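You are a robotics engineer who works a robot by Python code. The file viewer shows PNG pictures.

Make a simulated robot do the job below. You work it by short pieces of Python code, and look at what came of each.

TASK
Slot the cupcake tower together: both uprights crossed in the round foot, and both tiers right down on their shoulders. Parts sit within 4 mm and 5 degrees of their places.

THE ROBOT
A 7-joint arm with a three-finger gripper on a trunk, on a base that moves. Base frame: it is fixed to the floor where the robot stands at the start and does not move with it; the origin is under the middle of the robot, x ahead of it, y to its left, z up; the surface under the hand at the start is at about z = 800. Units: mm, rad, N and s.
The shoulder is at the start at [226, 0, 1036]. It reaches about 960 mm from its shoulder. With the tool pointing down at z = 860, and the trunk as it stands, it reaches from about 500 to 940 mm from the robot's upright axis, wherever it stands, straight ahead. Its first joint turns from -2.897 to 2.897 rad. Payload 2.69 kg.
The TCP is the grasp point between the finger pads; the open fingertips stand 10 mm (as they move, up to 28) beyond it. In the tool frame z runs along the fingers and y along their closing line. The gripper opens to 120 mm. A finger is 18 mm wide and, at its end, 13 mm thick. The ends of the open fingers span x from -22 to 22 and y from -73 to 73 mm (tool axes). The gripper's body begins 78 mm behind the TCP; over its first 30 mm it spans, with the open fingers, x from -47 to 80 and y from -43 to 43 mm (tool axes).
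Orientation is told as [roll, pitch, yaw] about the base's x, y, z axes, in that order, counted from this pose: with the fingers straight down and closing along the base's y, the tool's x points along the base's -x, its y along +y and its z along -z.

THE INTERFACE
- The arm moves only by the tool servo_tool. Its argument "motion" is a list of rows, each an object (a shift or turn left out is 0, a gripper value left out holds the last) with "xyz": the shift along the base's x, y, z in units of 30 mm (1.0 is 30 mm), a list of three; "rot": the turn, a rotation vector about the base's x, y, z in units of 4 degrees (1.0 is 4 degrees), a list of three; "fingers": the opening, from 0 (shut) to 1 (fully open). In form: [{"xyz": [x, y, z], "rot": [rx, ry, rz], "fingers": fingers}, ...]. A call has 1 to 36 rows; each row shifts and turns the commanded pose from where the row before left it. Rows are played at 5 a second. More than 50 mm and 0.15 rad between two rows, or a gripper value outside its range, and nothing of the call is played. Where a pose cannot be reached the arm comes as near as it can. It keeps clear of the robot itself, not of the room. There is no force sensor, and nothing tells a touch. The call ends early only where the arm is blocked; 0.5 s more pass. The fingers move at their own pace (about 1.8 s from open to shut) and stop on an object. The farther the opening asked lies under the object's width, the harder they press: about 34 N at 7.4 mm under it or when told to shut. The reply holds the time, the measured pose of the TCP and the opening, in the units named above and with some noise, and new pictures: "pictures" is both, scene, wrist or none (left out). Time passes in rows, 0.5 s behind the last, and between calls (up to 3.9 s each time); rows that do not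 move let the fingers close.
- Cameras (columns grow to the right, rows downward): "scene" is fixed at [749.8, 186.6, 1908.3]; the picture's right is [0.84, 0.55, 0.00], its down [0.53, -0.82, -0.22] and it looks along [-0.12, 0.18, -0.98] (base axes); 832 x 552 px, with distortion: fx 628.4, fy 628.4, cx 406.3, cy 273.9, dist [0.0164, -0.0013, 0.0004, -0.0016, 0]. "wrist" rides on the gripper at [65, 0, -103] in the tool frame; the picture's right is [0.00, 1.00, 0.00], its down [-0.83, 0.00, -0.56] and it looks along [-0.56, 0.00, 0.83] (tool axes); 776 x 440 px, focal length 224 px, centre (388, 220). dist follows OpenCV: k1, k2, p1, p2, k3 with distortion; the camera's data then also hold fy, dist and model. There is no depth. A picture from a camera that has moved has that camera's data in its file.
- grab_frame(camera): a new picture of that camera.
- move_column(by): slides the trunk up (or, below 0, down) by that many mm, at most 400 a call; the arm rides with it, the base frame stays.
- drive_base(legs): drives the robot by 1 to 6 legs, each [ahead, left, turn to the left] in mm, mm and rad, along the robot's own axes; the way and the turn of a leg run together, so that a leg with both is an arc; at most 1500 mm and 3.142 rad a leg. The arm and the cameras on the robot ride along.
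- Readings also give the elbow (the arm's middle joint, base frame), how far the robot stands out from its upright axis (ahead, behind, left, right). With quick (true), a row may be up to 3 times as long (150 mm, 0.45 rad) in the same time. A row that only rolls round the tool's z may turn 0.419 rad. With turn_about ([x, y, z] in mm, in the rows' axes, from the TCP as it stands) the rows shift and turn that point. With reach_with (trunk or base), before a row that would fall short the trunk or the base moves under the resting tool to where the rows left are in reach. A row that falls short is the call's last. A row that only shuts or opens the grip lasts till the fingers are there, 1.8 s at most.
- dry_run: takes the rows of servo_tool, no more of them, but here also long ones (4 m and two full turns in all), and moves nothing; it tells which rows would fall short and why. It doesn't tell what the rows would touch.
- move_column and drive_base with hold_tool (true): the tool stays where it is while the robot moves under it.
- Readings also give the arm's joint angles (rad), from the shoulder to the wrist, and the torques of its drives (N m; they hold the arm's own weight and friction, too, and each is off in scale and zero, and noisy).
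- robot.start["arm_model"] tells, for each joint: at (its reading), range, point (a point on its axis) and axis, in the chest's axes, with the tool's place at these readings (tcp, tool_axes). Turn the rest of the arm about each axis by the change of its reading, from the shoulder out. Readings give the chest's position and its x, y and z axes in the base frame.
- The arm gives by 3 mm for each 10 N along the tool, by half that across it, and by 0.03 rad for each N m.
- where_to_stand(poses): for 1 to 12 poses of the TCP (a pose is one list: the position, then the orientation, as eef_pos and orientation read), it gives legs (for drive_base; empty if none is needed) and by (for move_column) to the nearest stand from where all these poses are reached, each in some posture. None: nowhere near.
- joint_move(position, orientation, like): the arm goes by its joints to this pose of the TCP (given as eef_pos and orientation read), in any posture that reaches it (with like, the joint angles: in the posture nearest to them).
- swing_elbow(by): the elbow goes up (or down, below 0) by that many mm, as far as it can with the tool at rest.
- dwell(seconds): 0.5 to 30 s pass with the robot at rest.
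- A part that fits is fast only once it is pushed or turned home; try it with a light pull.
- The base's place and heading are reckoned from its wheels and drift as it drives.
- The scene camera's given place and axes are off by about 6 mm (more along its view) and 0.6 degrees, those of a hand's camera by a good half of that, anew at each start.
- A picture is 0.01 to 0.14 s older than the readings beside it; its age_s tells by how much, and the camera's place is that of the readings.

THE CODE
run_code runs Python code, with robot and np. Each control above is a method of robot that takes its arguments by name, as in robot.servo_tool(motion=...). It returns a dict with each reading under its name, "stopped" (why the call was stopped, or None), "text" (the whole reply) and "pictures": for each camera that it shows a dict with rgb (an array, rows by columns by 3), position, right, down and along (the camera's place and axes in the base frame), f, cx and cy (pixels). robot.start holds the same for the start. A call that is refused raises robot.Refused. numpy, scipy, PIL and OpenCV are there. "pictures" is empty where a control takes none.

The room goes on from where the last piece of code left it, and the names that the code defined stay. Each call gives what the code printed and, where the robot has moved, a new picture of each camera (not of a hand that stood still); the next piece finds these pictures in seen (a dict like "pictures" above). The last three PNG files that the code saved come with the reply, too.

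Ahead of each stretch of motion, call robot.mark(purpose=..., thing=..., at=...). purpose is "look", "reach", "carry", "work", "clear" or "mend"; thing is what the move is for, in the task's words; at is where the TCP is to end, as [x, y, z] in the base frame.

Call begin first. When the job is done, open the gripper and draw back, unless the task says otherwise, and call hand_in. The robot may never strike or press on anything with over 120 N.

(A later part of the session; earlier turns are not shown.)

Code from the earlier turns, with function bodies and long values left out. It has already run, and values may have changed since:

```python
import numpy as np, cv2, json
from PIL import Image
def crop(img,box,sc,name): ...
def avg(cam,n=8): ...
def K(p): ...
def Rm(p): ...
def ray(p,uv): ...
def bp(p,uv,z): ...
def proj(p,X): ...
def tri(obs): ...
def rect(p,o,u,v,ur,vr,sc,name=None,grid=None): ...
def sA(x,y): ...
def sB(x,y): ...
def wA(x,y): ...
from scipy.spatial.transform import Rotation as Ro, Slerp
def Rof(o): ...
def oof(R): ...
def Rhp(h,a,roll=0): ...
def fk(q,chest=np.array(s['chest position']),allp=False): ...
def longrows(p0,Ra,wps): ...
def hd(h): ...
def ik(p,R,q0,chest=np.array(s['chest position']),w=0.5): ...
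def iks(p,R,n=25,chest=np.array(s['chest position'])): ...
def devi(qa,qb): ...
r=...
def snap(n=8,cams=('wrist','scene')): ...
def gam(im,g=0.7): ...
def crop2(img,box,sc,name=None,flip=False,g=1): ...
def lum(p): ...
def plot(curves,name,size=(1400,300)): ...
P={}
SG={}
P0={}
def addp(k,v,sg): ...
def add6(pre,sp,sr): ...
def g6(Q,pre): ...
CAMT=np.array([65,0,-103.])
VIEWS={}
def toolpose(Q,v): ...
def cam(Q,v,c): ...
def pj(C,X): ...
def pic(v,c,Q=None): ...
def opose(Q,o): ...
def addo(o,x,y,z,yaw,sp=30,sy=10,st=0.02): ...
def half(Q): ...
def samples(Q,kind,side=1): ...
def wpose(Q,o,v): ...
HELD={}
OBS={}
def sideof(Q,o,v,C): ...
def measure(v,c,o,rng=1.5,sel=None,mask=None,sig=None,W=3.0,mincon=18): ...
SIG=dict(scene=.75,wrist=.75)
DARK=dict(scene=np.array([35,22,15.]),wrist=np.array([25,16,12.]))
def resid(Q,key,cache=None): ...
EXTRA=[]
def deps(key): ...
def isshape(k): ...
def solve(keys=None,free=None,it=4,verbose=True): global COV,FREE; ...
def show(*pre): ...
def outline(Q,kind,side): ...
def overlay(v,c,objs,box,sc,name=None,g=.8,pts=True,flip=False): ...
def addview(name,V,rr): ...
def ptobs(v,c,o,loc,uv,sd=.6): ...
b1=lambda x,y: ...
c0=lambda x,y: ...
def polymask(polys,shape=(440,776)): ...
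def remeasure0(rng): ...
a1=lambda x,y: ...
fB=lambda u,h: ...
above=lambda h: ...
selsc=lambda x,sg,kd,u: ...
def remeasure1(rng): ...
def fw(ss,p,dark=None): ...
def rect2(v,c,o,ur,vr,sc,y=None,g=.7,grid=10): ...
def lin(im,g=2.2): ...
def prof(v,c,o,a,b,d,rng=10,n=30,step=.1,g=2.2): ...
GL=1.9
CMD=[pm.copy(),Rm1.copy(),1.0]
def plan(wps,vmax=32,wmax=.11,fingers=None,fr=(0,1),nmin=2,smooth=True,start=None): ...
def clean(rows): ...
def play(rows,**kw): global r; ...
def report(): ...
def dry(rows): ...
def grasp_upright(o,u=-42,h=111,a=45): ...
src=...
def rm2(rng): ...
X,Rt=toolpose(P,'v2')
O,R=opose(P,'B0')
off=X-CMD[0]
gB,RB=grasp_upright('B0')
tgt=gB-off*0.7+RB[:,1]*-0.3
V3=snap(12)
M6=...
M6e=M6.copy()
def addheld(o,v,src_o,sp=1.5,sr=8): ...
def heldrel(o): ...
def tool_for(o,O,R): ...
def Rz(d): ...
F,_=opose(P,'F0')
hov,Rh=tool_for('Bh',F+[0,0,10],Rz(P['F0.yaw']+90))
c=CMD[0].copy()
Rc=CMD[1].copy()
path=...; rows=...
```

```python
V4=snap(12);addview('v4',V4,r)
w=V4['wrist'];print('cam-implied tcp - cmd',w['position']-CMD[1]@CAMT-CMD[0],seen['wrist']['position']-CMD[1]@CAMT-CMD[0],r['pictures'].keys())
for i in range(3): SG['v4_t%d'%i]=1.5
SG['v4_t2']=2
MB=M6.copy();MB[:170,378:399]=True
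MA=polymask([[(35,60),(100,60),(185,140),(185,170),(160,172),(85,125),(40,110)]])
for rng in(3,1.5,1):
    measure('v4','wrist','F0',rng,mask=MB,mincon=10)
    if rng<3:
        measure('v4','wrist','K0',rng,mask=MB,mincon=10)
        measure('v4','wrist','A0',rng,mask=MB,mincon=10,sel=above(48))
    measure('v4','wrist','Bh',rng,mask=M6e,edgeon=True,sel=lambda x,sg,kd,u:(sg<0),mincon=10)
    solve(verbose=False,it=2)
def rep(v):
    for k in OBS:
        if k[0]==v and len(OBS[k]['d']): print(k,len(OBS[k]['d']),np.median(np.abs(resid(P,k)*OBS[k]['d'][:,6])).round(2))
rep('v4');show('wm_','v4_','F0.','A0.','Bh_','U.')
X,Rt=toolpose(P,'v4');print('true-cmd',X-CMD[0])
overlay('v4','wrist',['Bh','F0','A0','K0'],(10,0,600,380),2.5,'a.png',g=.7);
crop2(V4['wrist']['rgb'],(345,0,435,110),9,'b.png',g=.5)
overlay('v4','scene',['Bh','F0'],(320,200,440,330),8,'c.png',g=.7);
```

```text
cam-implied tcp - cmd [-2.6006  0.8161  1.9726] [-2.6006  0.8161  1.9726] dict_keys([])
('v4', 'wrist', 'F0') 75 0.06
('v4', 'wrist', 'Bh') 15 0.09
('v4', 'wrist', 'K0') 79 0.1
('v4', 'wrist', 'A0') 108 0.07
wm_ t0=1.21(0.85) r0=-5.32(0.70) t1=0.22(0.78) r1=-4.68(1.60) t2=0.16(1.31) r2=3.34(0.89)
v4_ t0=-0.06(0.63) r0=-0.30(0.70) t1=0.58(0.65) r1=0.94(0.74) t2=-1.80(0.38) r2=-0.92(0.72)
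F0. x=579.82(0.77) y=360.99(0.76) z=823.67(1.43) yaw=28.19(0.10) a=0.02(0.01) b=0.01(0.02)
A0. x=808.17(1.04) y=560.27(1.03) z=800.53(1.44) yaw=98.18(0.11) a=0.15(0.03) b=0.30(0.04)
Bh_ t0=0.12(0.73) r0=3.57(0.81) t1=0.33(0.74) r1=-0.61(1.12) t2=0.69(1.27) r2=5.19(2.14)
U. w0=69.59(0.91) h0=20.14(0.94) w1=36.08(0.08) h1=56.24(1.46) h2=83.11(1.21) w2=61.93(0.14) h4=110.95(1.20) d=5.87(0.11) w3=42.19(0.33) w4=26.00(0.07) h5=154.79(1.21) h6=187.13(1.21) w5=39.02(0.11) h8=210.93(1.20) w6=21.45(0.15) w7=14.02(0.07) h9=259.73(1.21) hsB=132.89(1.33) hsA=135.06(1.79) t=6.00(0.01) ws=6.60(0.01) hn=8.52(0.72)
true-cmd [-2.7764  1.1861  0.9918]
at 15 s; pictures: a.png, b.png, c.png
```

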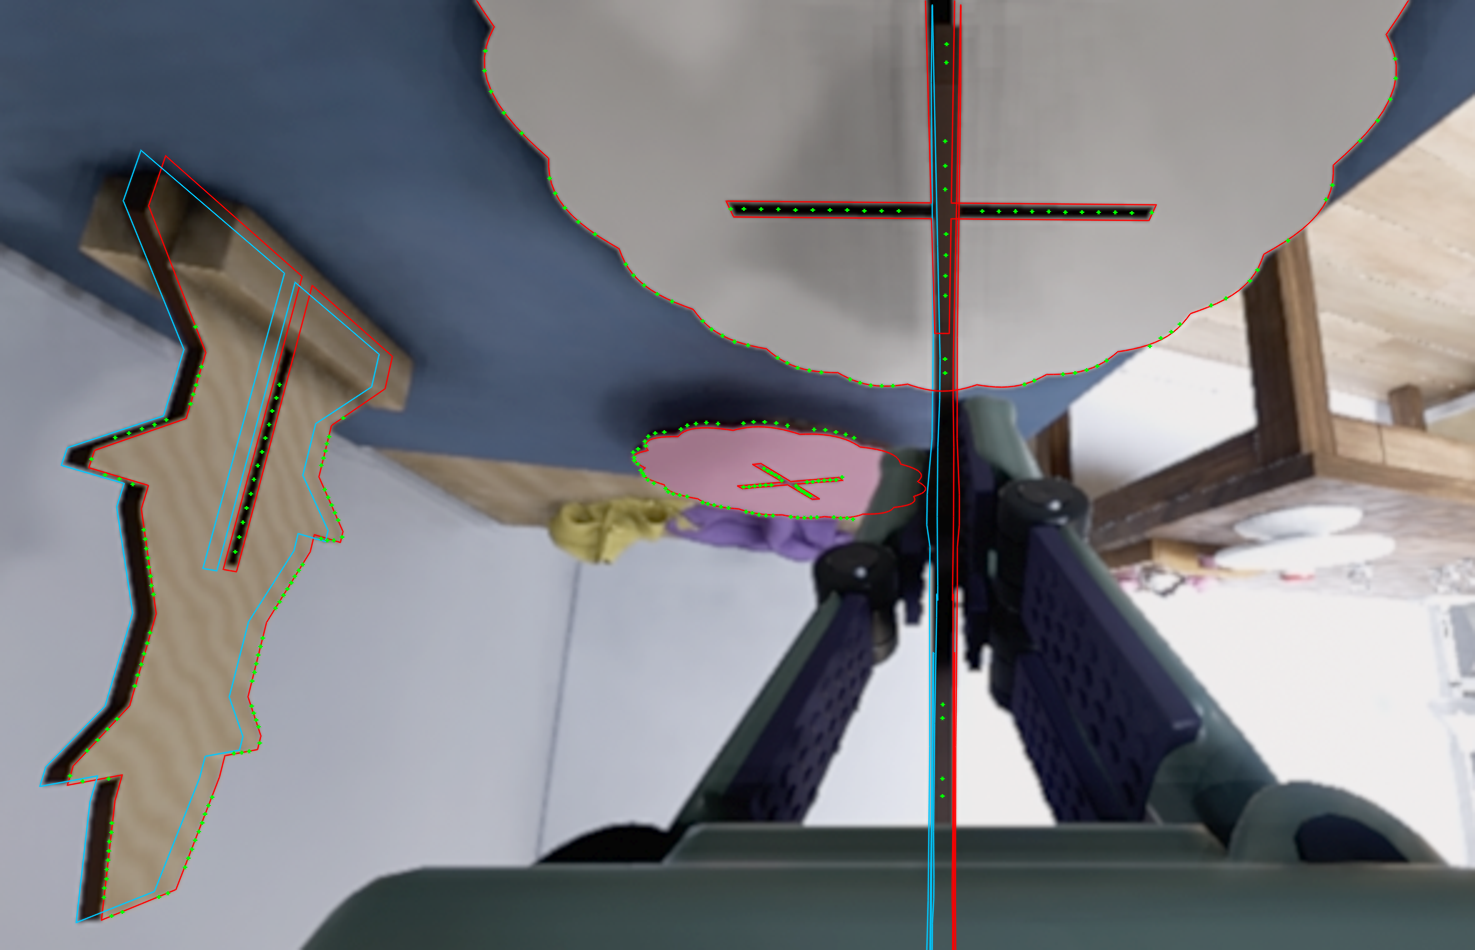

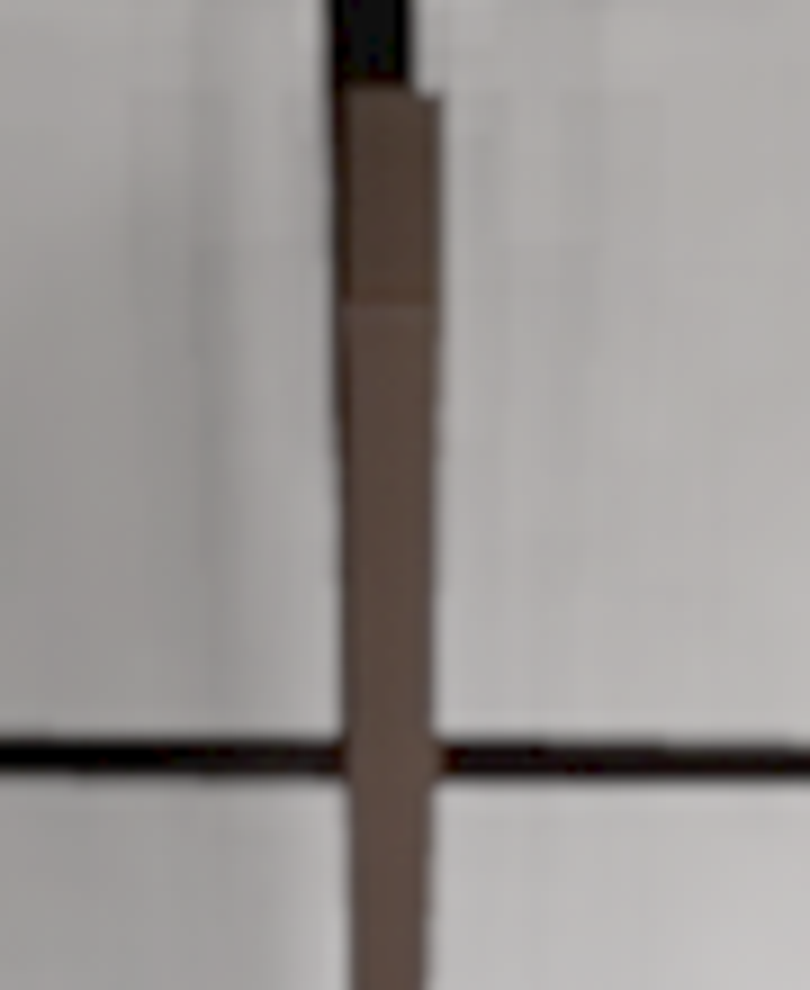

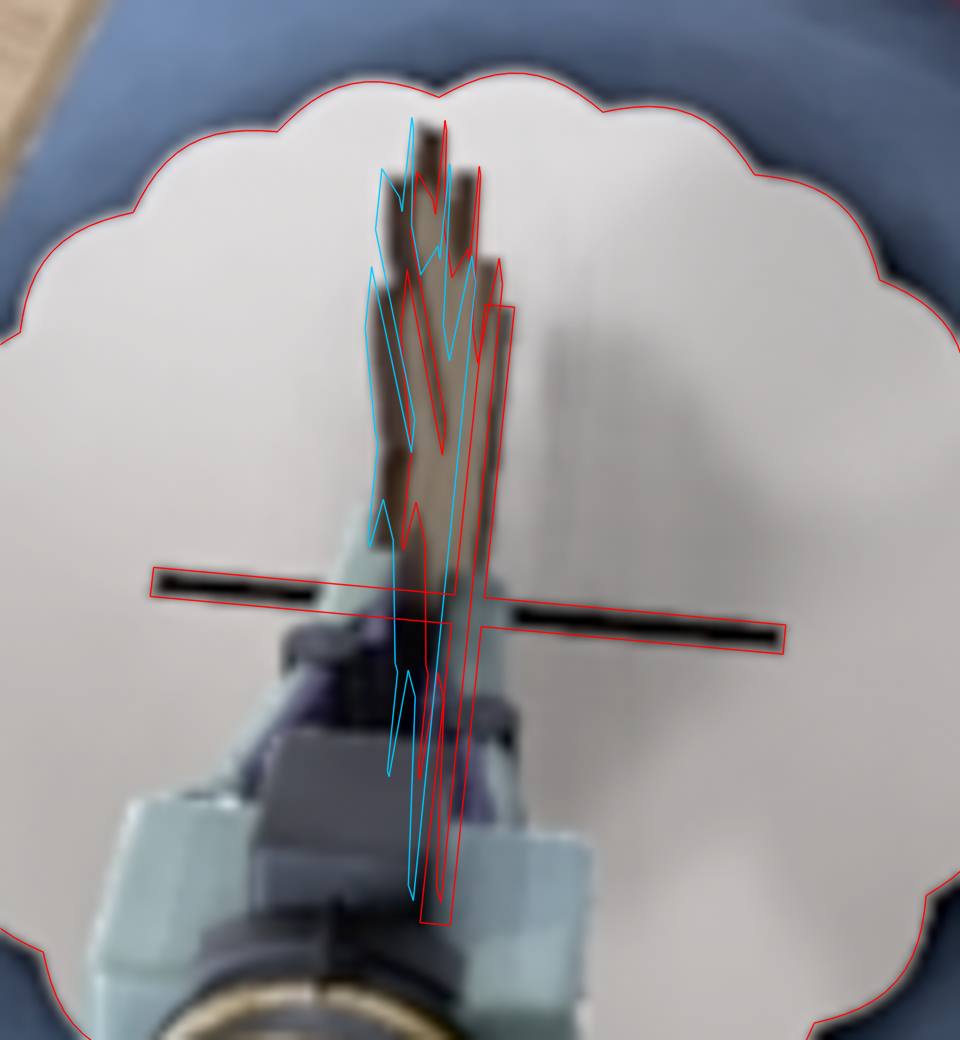

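```python
src=src.replace("cx=387.5,cy=219.5,dist=None)","cx=387.5+Q['wfx'],cy=219.5+Q['wfy'],dist=(Q['wfk']*1e-3,0,0,0,0))").replace("f=p['f'],cx=p['cx'],cy=p['cy'],dist=p['dist'])","f=p['f']*(1+Q['sc_f']*1e-3),cx=p['cx']+Q['sc_x'],cy=p['cy']+Q['sc_y'],dist=p['dist'])")
addp('wfx',0,1);addp('wfy',0,1);addp('wfk',0,.5);addp('sc_f',0,1);addp('sc_x',0,.5);addp('sc_y',0,.5)
exec(src);SIG.update(scene=.7,wrist=.7);DARK['wrist']=np.array([14,10,8.])
solve(verbose=False,it=3)
for v in('v0','v1','v2','v3','v4'): rep(v)
show('sc_','wm_','wf','eb_','v0_','v1_','v2_','v3_','v4_','F0.','G0.','K0.','A0.','B0.','Bh_','U.')
Image.fromarray(np.hstack([rect2('v4','wrist','A0',(-90,90),(-10,270),3.5,g=.5),rect2('v4','wrist','A0',(-90,-30),(-10,60),14,g=.45,y=-3)])).save('a.png')
crop2(V4['wrist']['rgb'],(35,55,115,135),12,'b.png',g=.45)
```

```text
('v0', 'scene', 'F0') 144 0.06
('v0', 'scene', 'G0') 92 0.05
('v0', 'scene', 'K0') 108 0.04
('v0', 'wrist', 'F0') 105 0.05
('v0', 'wrist', 'G0') 54 0.06
('v0', 'wrist', 'A0') 47 0.06
('v0', 'scene', 'B0') 59 0.06
('v0', 'scene', 'A0') 46 0.07
('v1', 'wrist', 'F0') 133 0.06
('v1', 'wrist', 'G0') 48 0.05
('v1', 'wrist', 'K0') 39 0.11
('v1', 'wrist', 'B0') 116 0.1
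('v1', 'wrist', 'A0') 107 0.09
('v2', 'wrist', 'F0') 123 0.08
('v2', 'wrist', 'G0') 36 0.07
('v2', 'wrist', 'B0') 34 0.14
('v3', 'wrist', 'F0') 142 0.09
('v3', 'wrist', 'G0') 21 0.07
('v3', 'wrist', 'K0') 67 0.14
('v3', 'wrist', 'Bh') 7 0.03
('v3', 'scene', 'Bh') 42 0.02
('v4', 'wrist', 'F0') 75 0.06
('v4', 'wrist', 'Bh') 15 0.09
('v4', 'wrist', 'K0') 79 0.09
('v4', 'wrist', 'A0') 108 0.08
sc_ t0=0.08(0.74) r0=0.50(0.66) t1=-1.52(0.90) r1=-1.87(0.79) t2=-0.38(2.26) r2=7.82(1.64) f=-0.47(0.87) x=-0.35(0.41) y=-0.35(0.40)
wm_ t0=0.99(0.85) r0=-5.17(0.80) t1=0.09(0.78) r1=-4.66(1.62) t2=-0.20(1.32) r2=3.53(0.89)
wf =-0.22(0.47) x=-0.09(0.07) y=0.07(0.11) k=0.12(0.17)
eb_ scene=-0.02(0.02) wrist=0.08(0.01)
v0_ t0=-0.12(0.63) r0=0.18(1.13) t1=0.20(0.62) r1=1.22(0.78) t2=-0.58(0.49) r2=0.58(0.81)
v1_ t0=-0.19(0.44) r0=0.20(0.69) t1=0.02(0.40) r1=-0.04(0.73) t2=-0.07(0.38) r2=-0.08(0.69)
v2_ t0=0.12(0.41) r0=-0.30(0.70) t1=-0.17(0.42) r1=-0.19(0.74) t2=0.55(0.37) r2=1.21(0.71)
v3_ t0=0.22(0.42) r0=0.95(0.69) t1=-0.20(0.43) r1=-0.51(0.73) t2=0.34(0.39) r2=-0.27(0.72)
v4_ t0=-0.13(0.64) r0=-0.26(0.70) t1=0.60(0.65) r1=1.02(0.75) t2=-1.91(0.38) r2=-0.86(0.76)
F0. x=579.86(0.77) y=360.98(0.76) z=823.94(1.43) yaw=28.21(0.10) a=0.02(0.01) b=0.01(0.02)
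G0. x=647.95(0.70) y=81.53(0.68) z=837.12(1.42) yaw=43.24(0.10) a=-0.01(0.02) b=-0.00(0.02)
K0. x=564.98(1.06) y=637.28(1.08) z=836.35(1.43) yaw=43.20(0.10) a=-0.02(0.02) b=-0.00(0.02)
A0. x=808.14(1.04) y=560.33(1.04) z=800.88(1.45) yaw=98.20(0.11) a=0.15(0.03) b=0.29(0.04)
B0. x=857.09(0.83) y=224.28(0.80) z=801.18(1.44) yaw=98.02(0.11) a=0.01(0.03) b=0.11(0.04)
Bh_ t0=0.19(0.74) r0=3.43(0.81) t1=0.24(0.74) r1=-0.71(1.14) t2=0.54(1.27) r2=5.53(2.16)
U. w0=69.53(0.91) h0=20.10(0.94) w1=36.07(0.09) h1=56.16(1.46) h2=83.02(1.21) w2=61.93(0.14) h4=110.86(1.20) d=5.84(0.11) w3=42.20(0.33) w4=26.01(0.07) h5=154.69(1.21) h6=187.09(1.21) w5=39.02(0.11) h8=210.85(1.21) w6=21.46(0.15) w7=14.02(0.07) h9=259.68(1.22) hsB=132.82(1.33) hsA=134.93(1.79) t=6.00(0.01) ws=6.60(0.01) hn=8.54(0.72)
at 15 s; pictures: a.png, b.png
```

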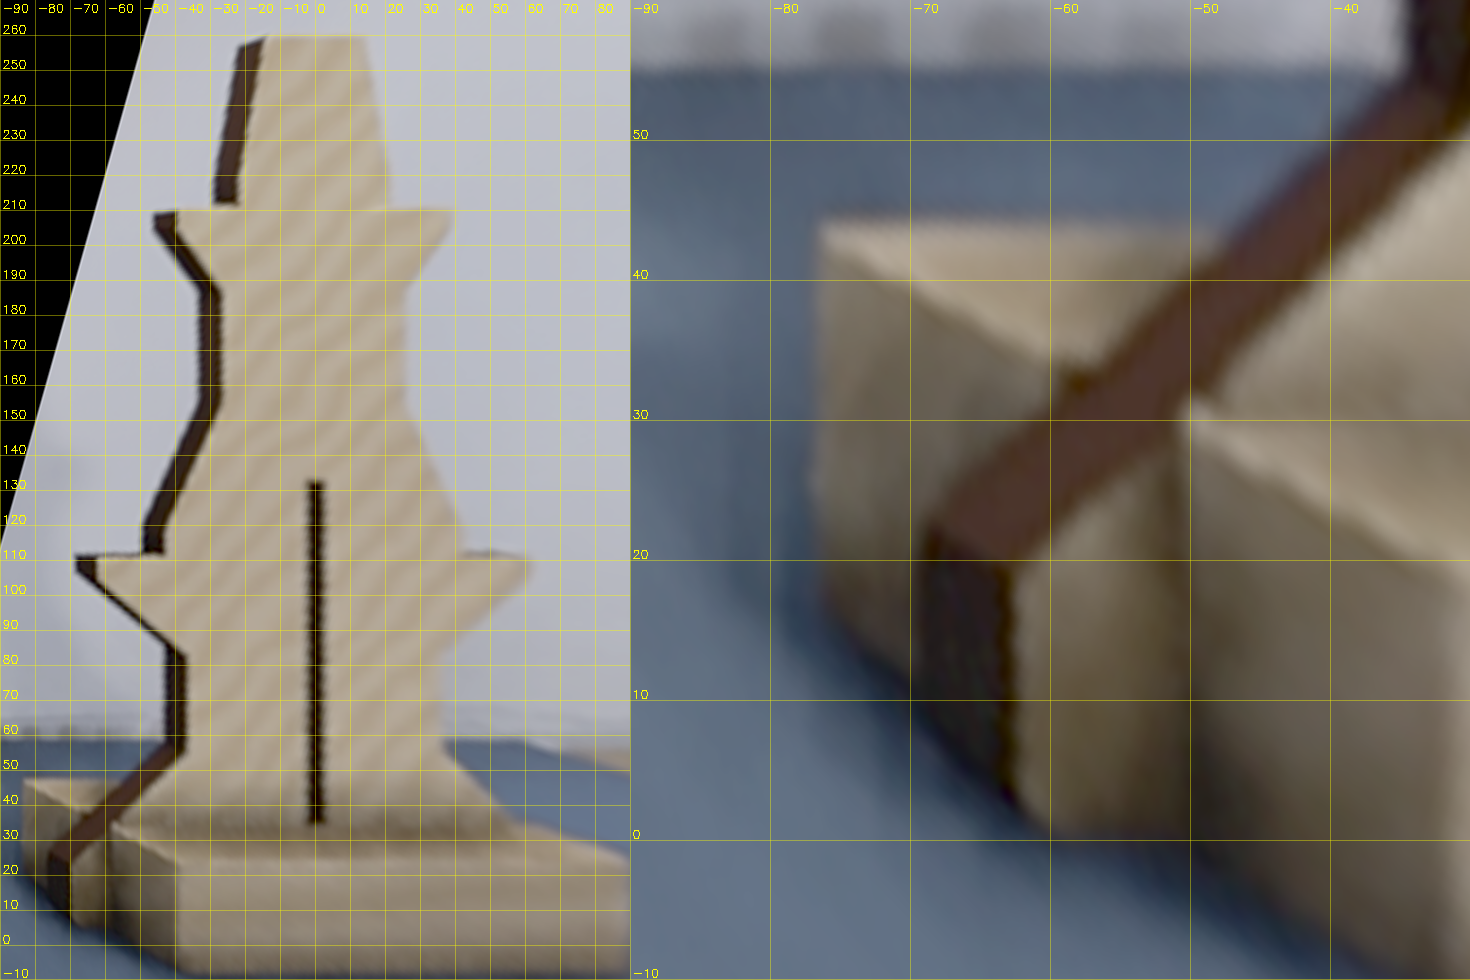

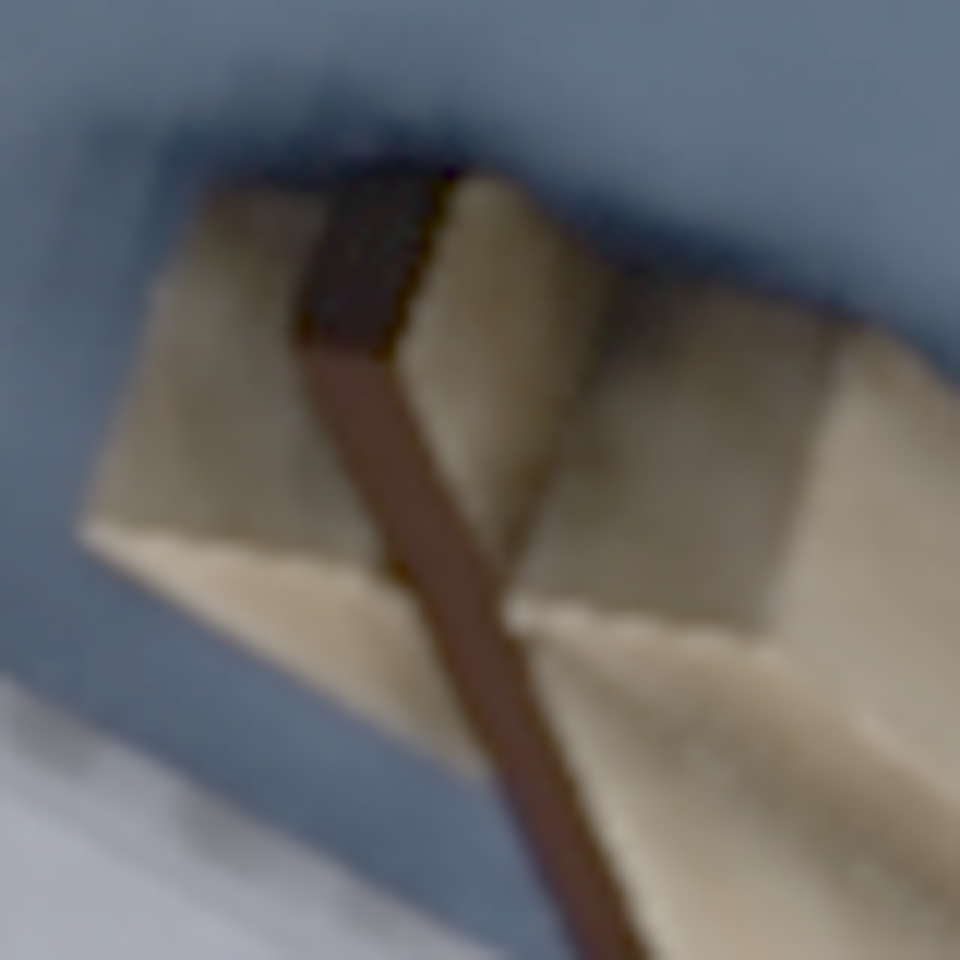

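```python
for k in('h1','h2','h4','h5','h6','h8','h9','hsA','hsB'): P['U.'+k]-=3;P0['U.'+k]=P['U.'+k]
addp('U.h0',19.5,.7);addp('U.w0',69.6,.5)
for o in('A0','B0'): P[o+'.z']+=3;P0[o+'.z']=P[o+'.z']
t0,Rr=HELD['Bh'];HELD['Bh']=(t0+Rr@[0,0,3],Rr)
EXTRA.clear()
# both uprights and the foot stand on the mat
EXTRA.append((lambda Q:np.array([Q['A0.z']-Q['B0.z'],Q['F0.z']-20-Q['B0.z']])/.3,['A0.z','B0.z','F0.z']))
def rowedge(v,c0_,c1_,r0_,r1_,ch=0):
    p=lin(VIEWS[v]['wrist']['f32'][r0_:r1_,c0_:c1_,ch],GL).mean(1);g=np.abs(np.diff(p));j=g.argmax();a=max(j-2,0);w=g[a:j+3];return r0_+.5+(w*np.arange(a,a+len(w))).sum()/w.sum()
def rowobs(v,o,loc,row,sd=.3):
    def fn(Q):
        O,R=wpose(Q,o,v);return (pj(cam(Q,v,'wrist'),O+R@loc(Q))[1]-row)/sd
    EXTRA.append((fn,[o+'.',o+'_','wm_','wf',v+'_','U.']))
C0=lambda Q:np.array([-Q['U.w0'],0,2.7]);C1=lambda Q:np.array([-Q['U.w0'],0,Q['U.h0']])
print(rowedge('v4',391,393,5,16),rowedge('v4',385,391,28,39),rowedge('v3',385,392,28,39),rowedge('v2',384,390,40,51))
rowobs('v4','Bh',C0,rowedge('v4',391,393,5,16),.6);rowobs('v4','Bh',C1,rowedge('v4',385,391,28,39));rowobs('v2','B0',C1,rowedge('v2',384,390,40,51))
MS4=polymask([[(355,262),(368,262),(368,270),(388,270),(398,300),(400,420),(300,420),(322,345),(330,295),(350,285)]],(552,832))
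MS4b=MS4|polymask([[(362,210),(388,210),(388,275),(362,275)]],(552,832))
def rmB(v,rng=1):
    measure(v,'wrist','F0',rng,mask=MB,mincon=10)
    measure(v,'wrist','Bh',rng,mask=M6e,edgeon=True,sel=lambda x,sg,kd,u:(sg<0)&(sg>-20),mincon=10)
    measure(v,'scene','F0',rng,mask=MS4b)
    measure(v,'scene','Bh',rng,sel=lambda x,sg,kd,u:np.isin(sg,(2,6,7,11,12,13,-13,-12)),mask=MS4,W=2)
for i in range(2):
    rmB('v4');measure('v4','wrist','A0',1,mask=MB,mincon=10,sel=lambda x,sg,kd,u:(x[:,2]>45)|((x[:,0]<-55)&(sg>-20)&(kd==0)));solve(verbose=False,it=2)
rep('v4');show('F0.','A0.','B0.','Bh_','U.')
def relsd(fn):
    v0=np.atleast_1d(fn(P));J=np.zeros((len(v0),len(FREE)))
    for k,i in FREE.items():
        Q=dict(P);Q[k]+=1e-3;J[:,i]=(fn(Q)-v0)/1e-3
    return v0,np.sqrt(np.diag(J@COV@J.T))
def relB(v,o='Bh',f='F0',dy=90):
    def fn(Q):
        O,R=wpose(Q,o,v);F,RF=opose(Q,f);RF=RF@Rz(dy)
        return np.r_[RF.T@(O+R@[-67,0,0]-F),RF.T@(O+R@[67,0,0]-F),np.degrees(Ro.from_matrix(RF.T@R).as_rotvec())]
    v0,sd=relsd(fn);print('near',v0[:3].round(2),'far',v0[3:6].round(2),'rot',v0[6:].round(2),'| sd',sd.round(2));return v0
relB('v4')
overlay('v4','scene',['Bh','F0'],(350,205,410,285),12,'c.png',g=.7);
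```

```text
9.468291613442524 33.51717904962474 33.4272272207089 45.80329773719558
('v4', 'wrist', 'F0') 75 0.07
('v4', 'wrist', 'Bh') 17 0.06
('v4', 'wrist', 'K0') 79 0.1
('v4', 'wrist', 'A0') 114 0.08
('v4', 'scene', 'F0') 87 0.05
('v4', 'scene', 'Bh') 27 0.12
F0. x=579.93(0.73) y=361.03(0.70) z=824.61(1.20) yaw=28.23(0.10) a=0.03(0.01) b=0.01(0.02)
A0. x=808.38(1.03) y=560.90(0.97) z=804.91(1.21) yaw=98.30(0.11) a=0.13(0.03) b=0.25(0.04)
B0. x=857.42(0.81) y=224.41(0.77) z=805.15(1.20) yaw=98.06(0.11) a=-0.01(0.02) b=0.06(0.04)
Bh_ t0=0.03(0.71) r0=2.18(0.79) t1=-0.44(0.72) r1=-0.66(1.10) t2=-0.20(1.14) r2=-2.62(1.87)
U. w0=69.32(0.15) h0=19.31(0.27) w1=36.02(0.08) h1=52.06(0.34) h2=79.60(0.29) w2=61.90(0.14) h4=107.49(0.30) d=5.82(0.11) w3=42.18(0.33) w4=25.97(0.07) h5=151.43(0.39) h6=183.76(0.41) w5=38.97(0.10) h8=207.53(0.41) w6=21.44(0.15) w7=14.02(0.07) h9=256.40(0.47) hsB=129.45(0.68) hsA=131.69(1.44) t=6.00(0.01) ws=6.60(0.01) hn=8.46(0.72)
near [-64.54   1.65  12.59] far [69.46  1.17 12.45] rot [-0.19  0.06 -0.21] | sd [0.19 0.05 0.38 0.19 0.1  0.33 0.02 0.05 0.05]
at 15 s; pictures: c.png
```

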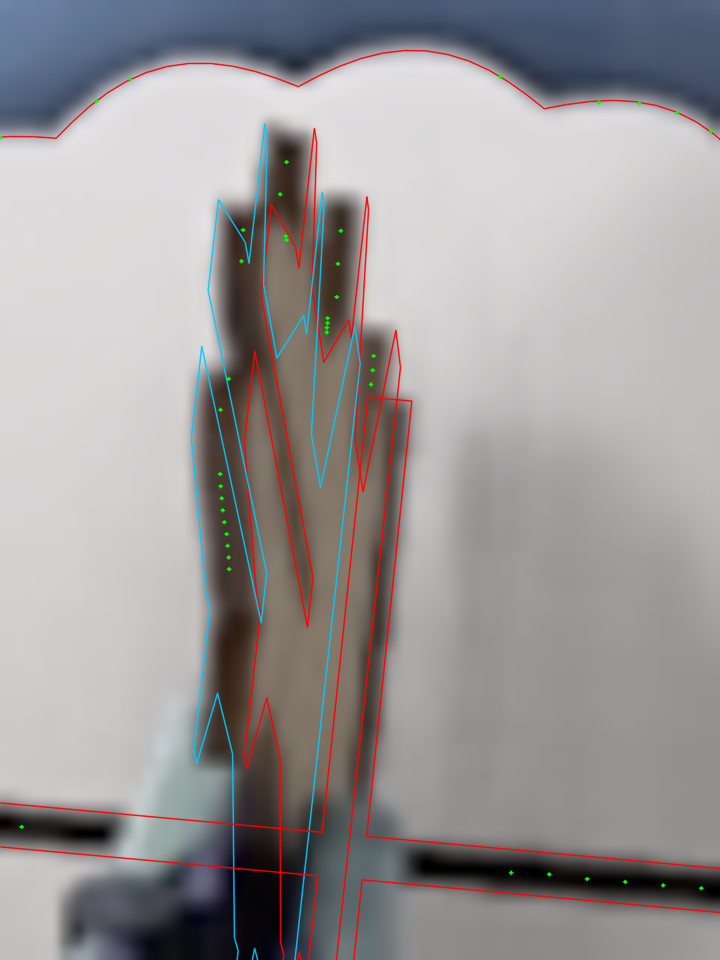

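```python
def Ry(d): return Ro.from_euler('y',d,degrees=True).as_matrix()
def Rx(d): return Ro.from_euler('x',d,degrees=True).as_matrix()
def cmd_for(v,o,O,R,base=None):
    X,Rt=toolpose(P,v);Xd,Rd=tool_for(o,O,R);c,Rc=base or VIEWS[v]['cmd']
    return c+(Xd-X),Ro.from_matrix(Rd@Rt.T@Rc).as_matrix()
VIEWS['v4']['cmd']=(CMD[0].copy(),CMD[1].copy())
F,RF=opose(P,'F0');RF=Rz(P['F0.yaw']+90)
def poseB(hn,tilt,du=0,dn=0,dyaw=0):
    R=RF@Rz(dyaw)@Ry(-tilt);return F+RF@[-67+du,dn,hn]-R@[-67,0,0],R
t1=cmd_for('v4','Bh',*poseB(2.5,2,0.2,0,-.08));print(t1[0]-CMD[0],np.degrees(Ro.from_matrix(t1[1]@CMD[1].T).as_rotvec()))
rows,_=plan([t1],vmax=5);rows.append(dict(xyz=[0,0,0]));print(len(rows))
play(rows)
def look(name,n=12,sp=1.5):
    V=snap(n);addview(name,V,r);VIEWS[name]['cmd']=(CMD[0].copy(),CMD[1].copy())
    for i in range(3): SG[name+'_t%d'%i]=sp
    return VIEWS[name]
V5=look('v5')
for rng in(3,1.5,1):
    rmB('v5',rng) if rng<3 else measure('v5','wrist','F0',rng,mask=MB,mincon=10)
    solve(verbose=False,it=2,free=['v5_'] if rng==3 else None)
rep('v5');relB('v5');print('true-cmd',toolpose(P,'v5')[0]-CMD[0])
crop2(V5['wrist']['rgb'],(345,0,435,110),9,'b.png',g=.5)
overlay('v5','scene',['Bh','F0'],(350,205,410,285),12,'c.png',g=.7);
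```

```text
[ 4.5898 -4.4651 -9.2637] [1.7095 1.1164 0.1313]
6
t 15.8 stopped None | cmd [605.05 319.15 934.98] eef-cmd [0.5 1.  0.4] fk-cmd [ 0.35  0.57 -2.08] rot mrad [-4.1 -3.5 -1.9] [-5.3 -4.8 -1.4]
  grip 6.0 q [0.553, 1.515, -1.379, 1.838, 2.15, -1.19, -0.838] tq [-0.47, 11.15, 6.38, -0.01, 0.66, 0.78, 0.07] elbow [549.7, -158.0, 1024.2] chest [126.5, -0.2, 1038.0] [-613.0, 0.0]
('v5', 'wrist', 'F0') 80 0.08
('v5', 'wrist', 'Bh') 11 0.04
('v5', 'scene', 'F0') 87 0.05
('v5', 'scene', 'Bh') 35 0.12
near [-68.95  -2.44   1.26] far [64.99 -3.19  5.19] rot [ 0.05 -1.68 -0.32] | sd [0.2  0.04 0.37 0.19 0.07 0.33 0.02 0.05 0.04]
true-cmd [ 0.1258  1.0796 -0.6266]
at 16 s; pictures: scene, wrist, b.png, c.png
```

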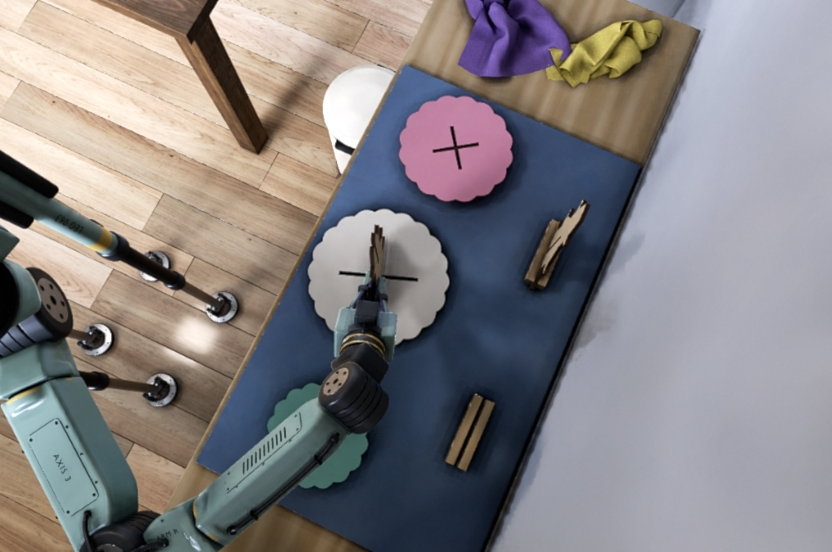

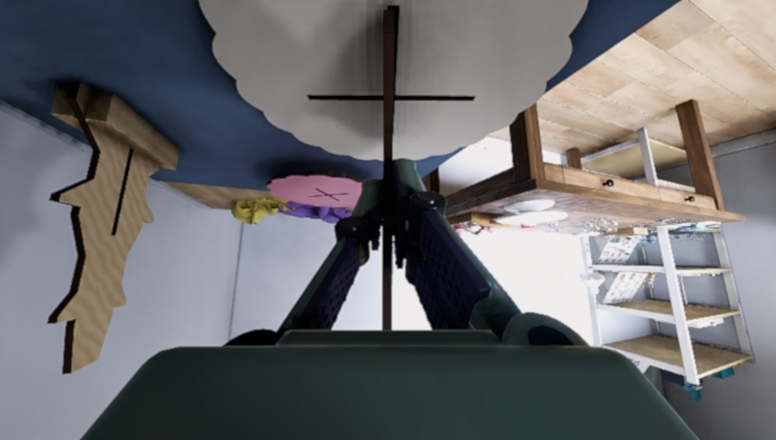

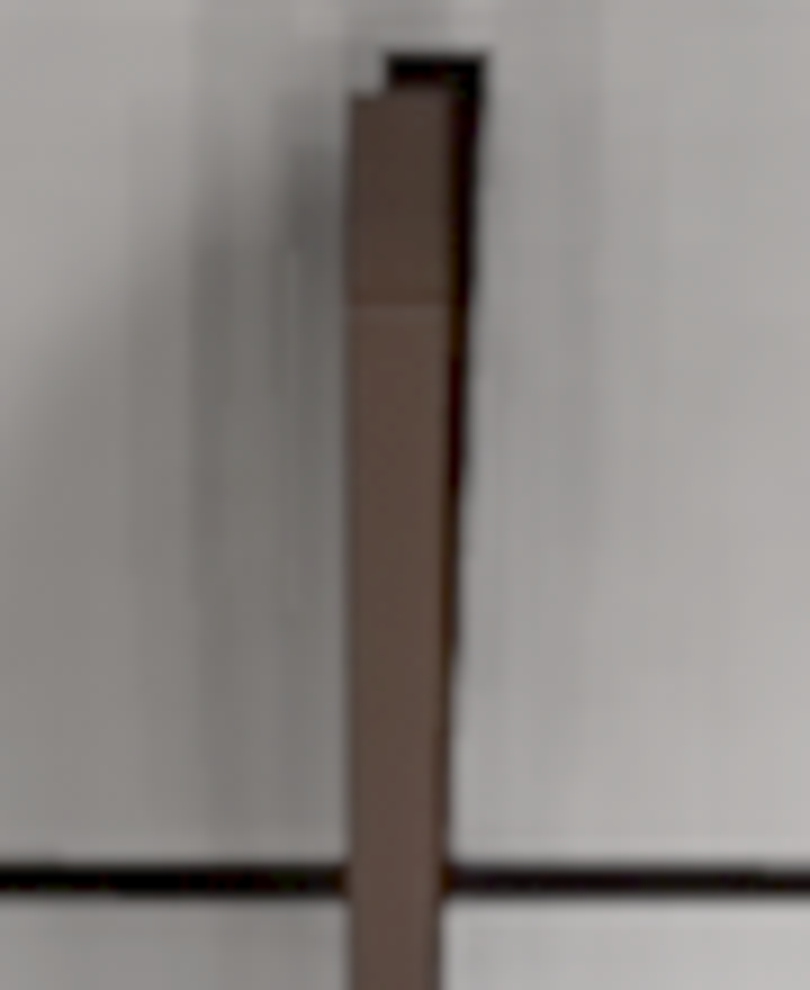

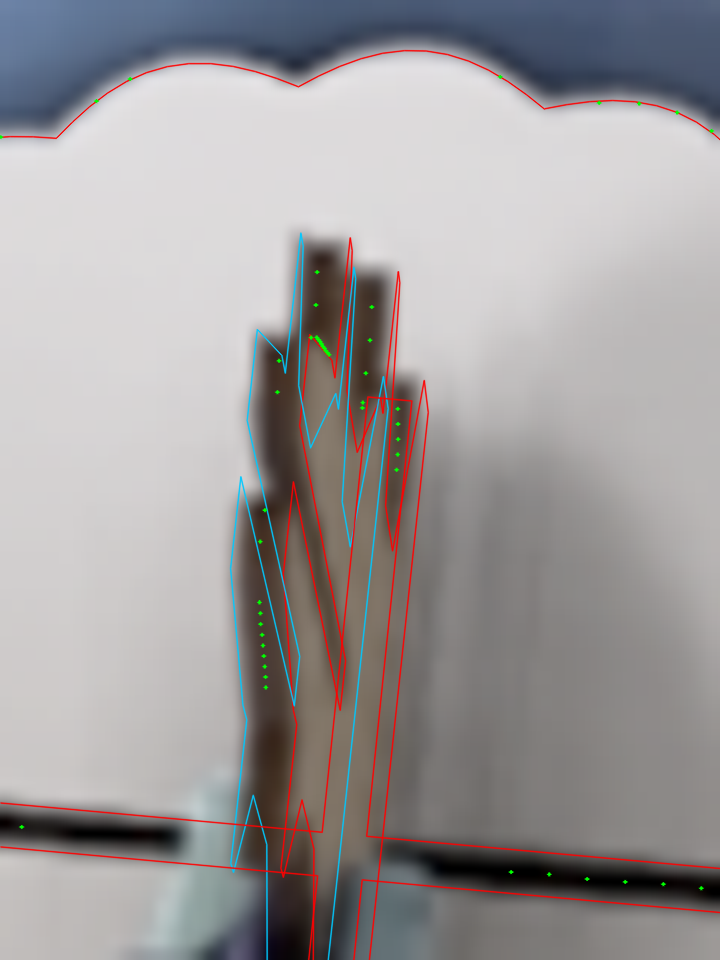

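```python
t1=cmd_for('v5','Bh',*poseB(1.2,1.8,0.2,0,-.08));print(t1[0]-CMD[0],np.degrees(Ro.from_matrix(t1[1]@CMD[1].T).as_rotvec()))
rows,_=plan([t1],vmax=3);rows.append(dict(xyz=[0,0,0]));print(len(rows))
play(rows)
V6=look('v6')
def fitB(v):
    for rng in(3,1.5,1):
        rmB(v,rng) if rng<3 else measure(v,'wrist','F0',rng,mask=MB,mincon=10)
        solve(verbose=False,it=2,free=[v+'_'] if rng==3 else None)
    rep(v);x=relB(v);print('true-cmd',toolpose(P,v)[0]-CMD[0]);return x
fitB('v6')
crop2(V6['wrist']['rgb'],(345,0,435,110),9,'b.png',g=.5)
overlay('v6','scene',['Bh','F0'],(350,205,410,285),12,'c.png',g=.7);
```

```text
[-3.236   0.4563  0.0774] [ 0.114  -0.0118  0.2405]
5
t 16.9 stopped None | cmd [601.81 319.6  935.06] eef-cmd [ 1.5 -0.3  0.6] fk-cmd [ 0.77  0.3  -1.39] rot mrad [0.3 1.  3. ] [0.5 1.9 3.6]
  grip 6.0 q [0.553, 1.508, -1.375, 1.841, 2.154, -1.194, -0.843] tq [-0.02, 10.6, 6.36, -0.39, 0.8, 0.67, 0.02] elbow [551.0, -161.1, 1021.2] chest [126.6, -0.2, 1037.9] [-613.0, 0.0]
('v6', 'wrist', 'F0') 78 0.06
('v6', 'wrist', 'Bh') 17 0.1
('v6', 'scene', 'F0') 87 0.05
('v6', 'scene', 'Bh') 24 0.07
near [-67.24  -0.63   1.35] far [66.67  0.09  6.13] rot [ 0.11 -2.04  0.31] | sd [0.2  0.04 0.37 0.19 0.06 0.33 0.02 0.05 0.03]
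true-cmd [ 1.1693  0.6177 -0.5083]
at 17 s; pictures: scene, wrist, b.png, c.png
```

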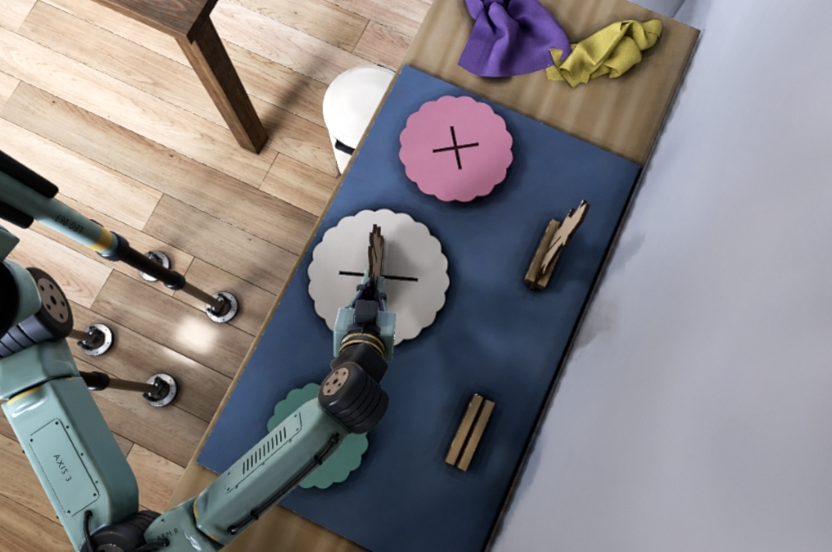

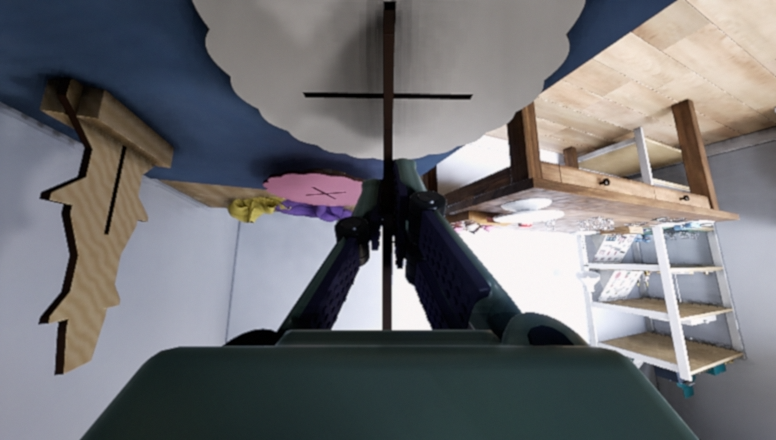

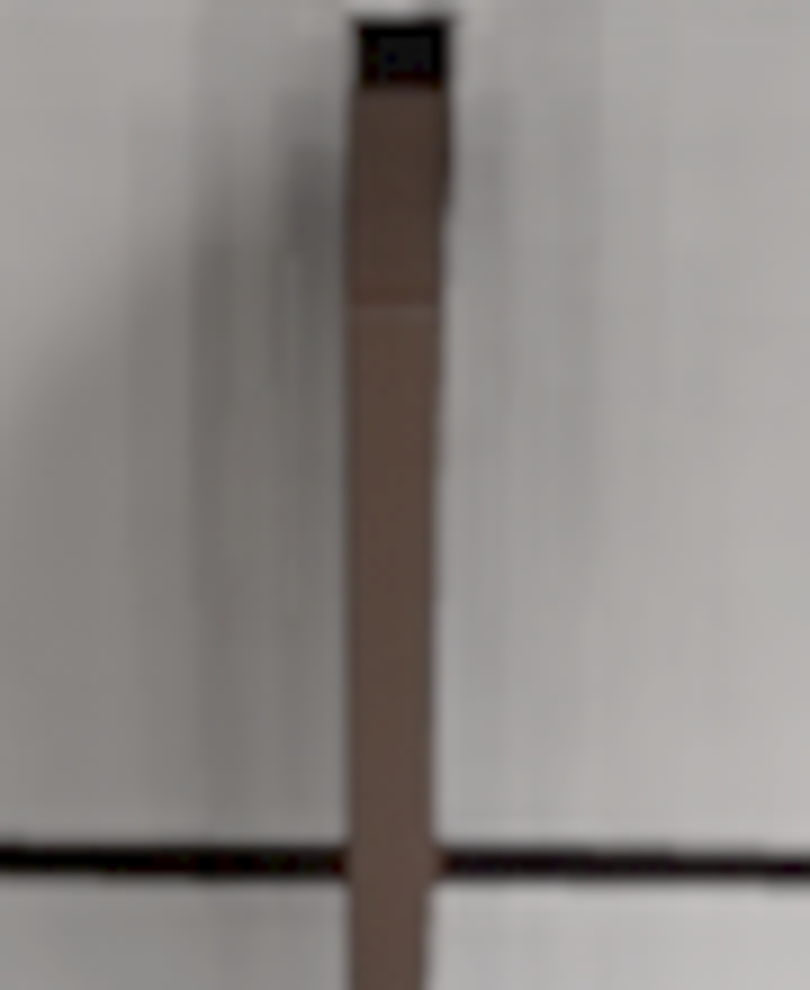

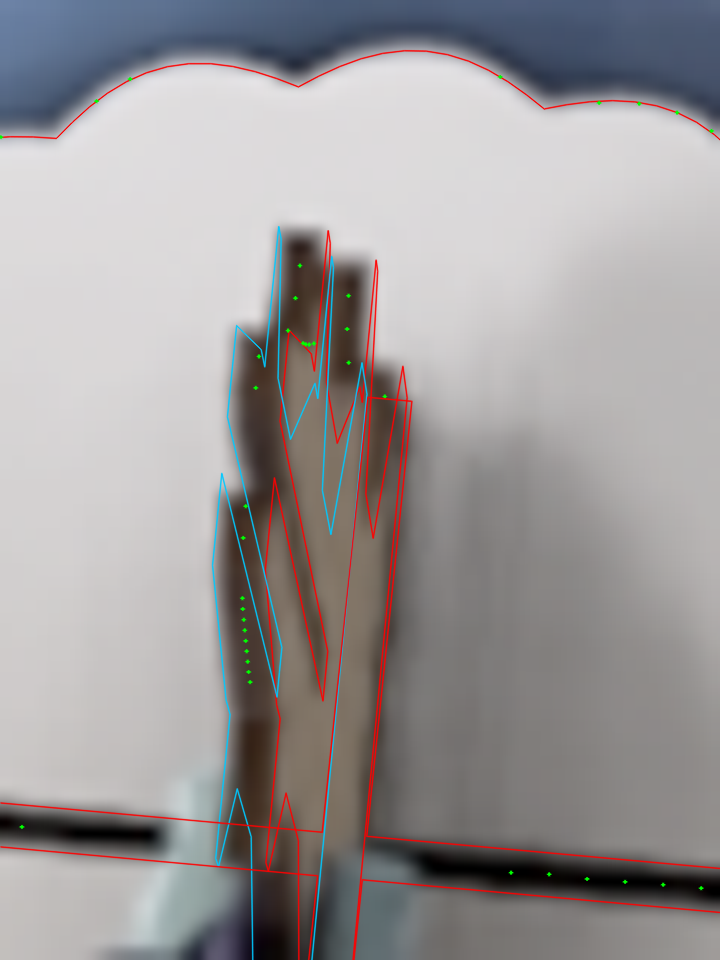

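```python
robot.mark(purpose='work',thing='upright with the slot at its top, into the round foot',at=[599,325,912])
wp=[cmd_for('v6','Bh',*poseB(h,2.0,0.2,n,0.05)) for h,n in((0.2,-.3),(-.7,0),(-1.4,.3),(-2.1,.6),(-2.8,.5),(-3.2,.2))]
rows=longrows(CMD[0],CMD[1],wp);play(rows)
V7=look('v7');fitB('v7')
crop2(V7['wrist']['rgb'],(345,0,435,110),9,'b.png',g=.5);
```

```text
t 18.5 stopped None | cmd [600.7  319.63 930.57] eef-cmd [-0.6  1.6  0.1] fk-cmd [-0.24  0.5  -2.33] rot mrad [-1.5 -1.1  0.1] [ 0.8 -0.2  0.6]
  grip 6.0 q [0.559, 1.503, -1.384, 1.857, 2.138, -1.18, -0.833] tq [-0.02, 10.23, 6.07, -0.14, 0.9, 0.43, 0.13] elbow [550.4, -162.6, 1023.1] chest [126.6, -0.1, 1037.9] [-613.0, 0.0]
('v7', 'wrist', 'F0') 80 0.09
('v7', 'wrist', 'Bh') 15 0.55
('v7', 'scene', 'F0') 87 0.05
('v7', 'scene', 'Bh') 30 0.15
near [-65.45   0.97  -3.52] far [68.47  0.22  1.  ] rot [-0.23 -1.93 -0.32] | sd [0.19 0.04 0.36 0.19 0.06 0.33 0.02 0.05 0.03]
true-cmd [-0.4523  1.3719 -0.9965]
at 19 s; pictures: scene, wrist, b.png
```

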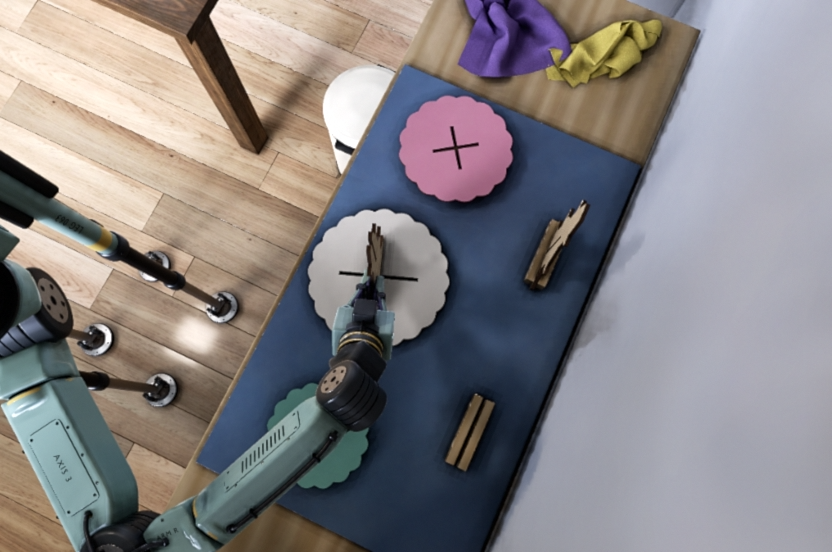

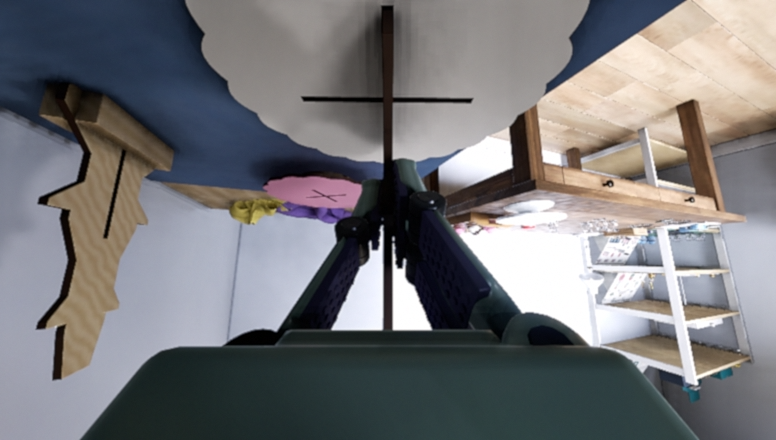

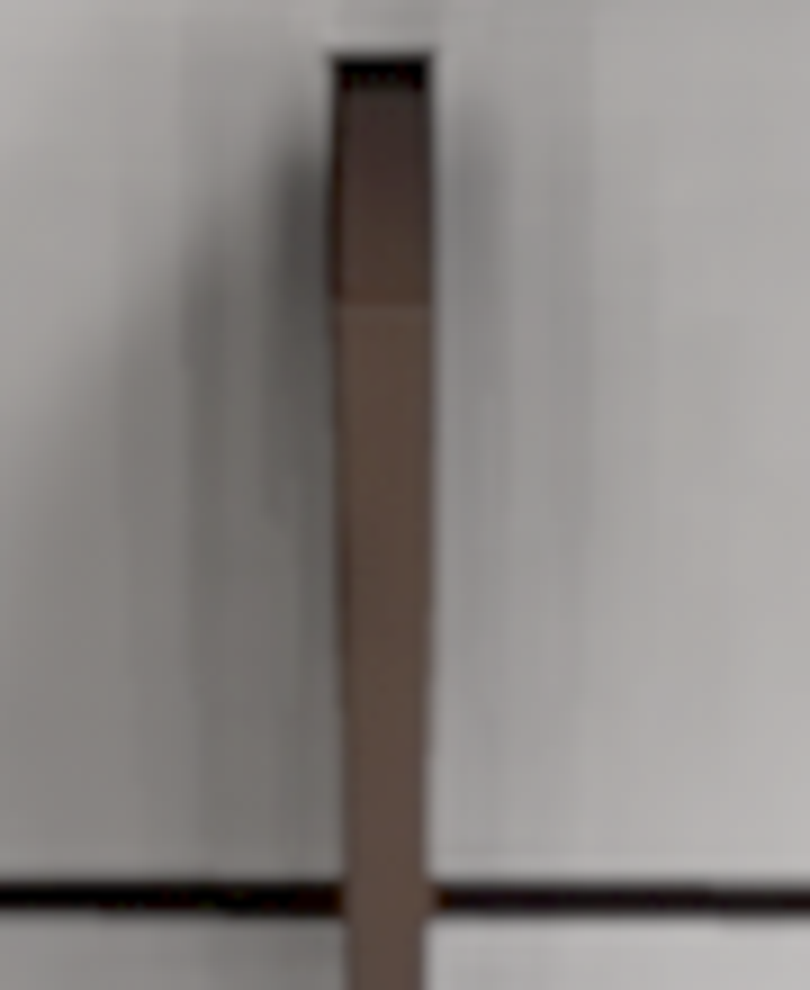

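```python
def drop(v,o=None):
    for k in list(OBS):
        if k[0]==v and (o is None or k[2]==o): del OBS[k]
drop('v7','Bh');solve(verbose=False,it=2);relB('v7')
wp=[cmd_for('v7','Bh',*poseB(h,t,0.3,n,0)) for h,t,n in((-5,1.8,.6),(-6.5,1.4,.4),(-8.5,.9,.3),(-11,.4,.2),(-14,0,.2),(-17,0,.2),(-19.5,0,.2),(-21,0,.2),(-22,0,.2))]
rows=longrows(CMD[0],CMD[1],wp);play(rows)
V8=look('v8')
for rng in(3,1.5,1):
    measure('v8','wrist','F0',rng,mask=MB,mincon=10);solve(verbose=False,it=2,free=['v8_'])
measure('v8','scene','F0',1,mask=MS4b);rep('v8');relB('v8');print('true-cmd',toolpose(P,'v8')[0]-CMD[0])
crop2(V8['wrist']['rgb'],(345,0,435,110),9,'b.png',g=.5);
```

```text
near [-65.43   0.76  -3.57] far [68.5   0.27  0.99] rot [-0.11 -1.95 -0.21] | sd [0.19 0.06 0.37 0.19 0.07 0.33 0.02 0.05 0.04]
t 20.4 stopped None | cmd [600.1  322.1  911.43] eef-cmd [-0.4 -0.   7.7] fk-cmd [0.87 0.2  5.4 ] rot mrad [12.1  3.1 -2.5] [12.1  3.1  0.3]
  grip 6.0 q [0.55, 1.497, -1.4, 1.857, 2.11, -1.178, -0.829] tq [0.47, 8.31, 0.45, 0.64, -1.09, -0.97, -0.03] elbow [549.1, -159.8, 1016.6] chest [125.3, -0.9, 1038.8] [-613.0, 0.0]
('v8', 'wrist', 'F0') 83 0.07
('v8', 'scene', 'F0') 87 0.05
near [-66.13   0.46 -13.87] far [ 67.86   0.25 -12.13] rot [-0.21 -0.74 -0.09] | sd [0.02 0.04 0.03 0.02 0.03 0.02 0.02 0.02 0.02]
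true-cmd [-0.2037  0.521   7.4165]
at 20 s; pictures: scene, wrist, b.png
```

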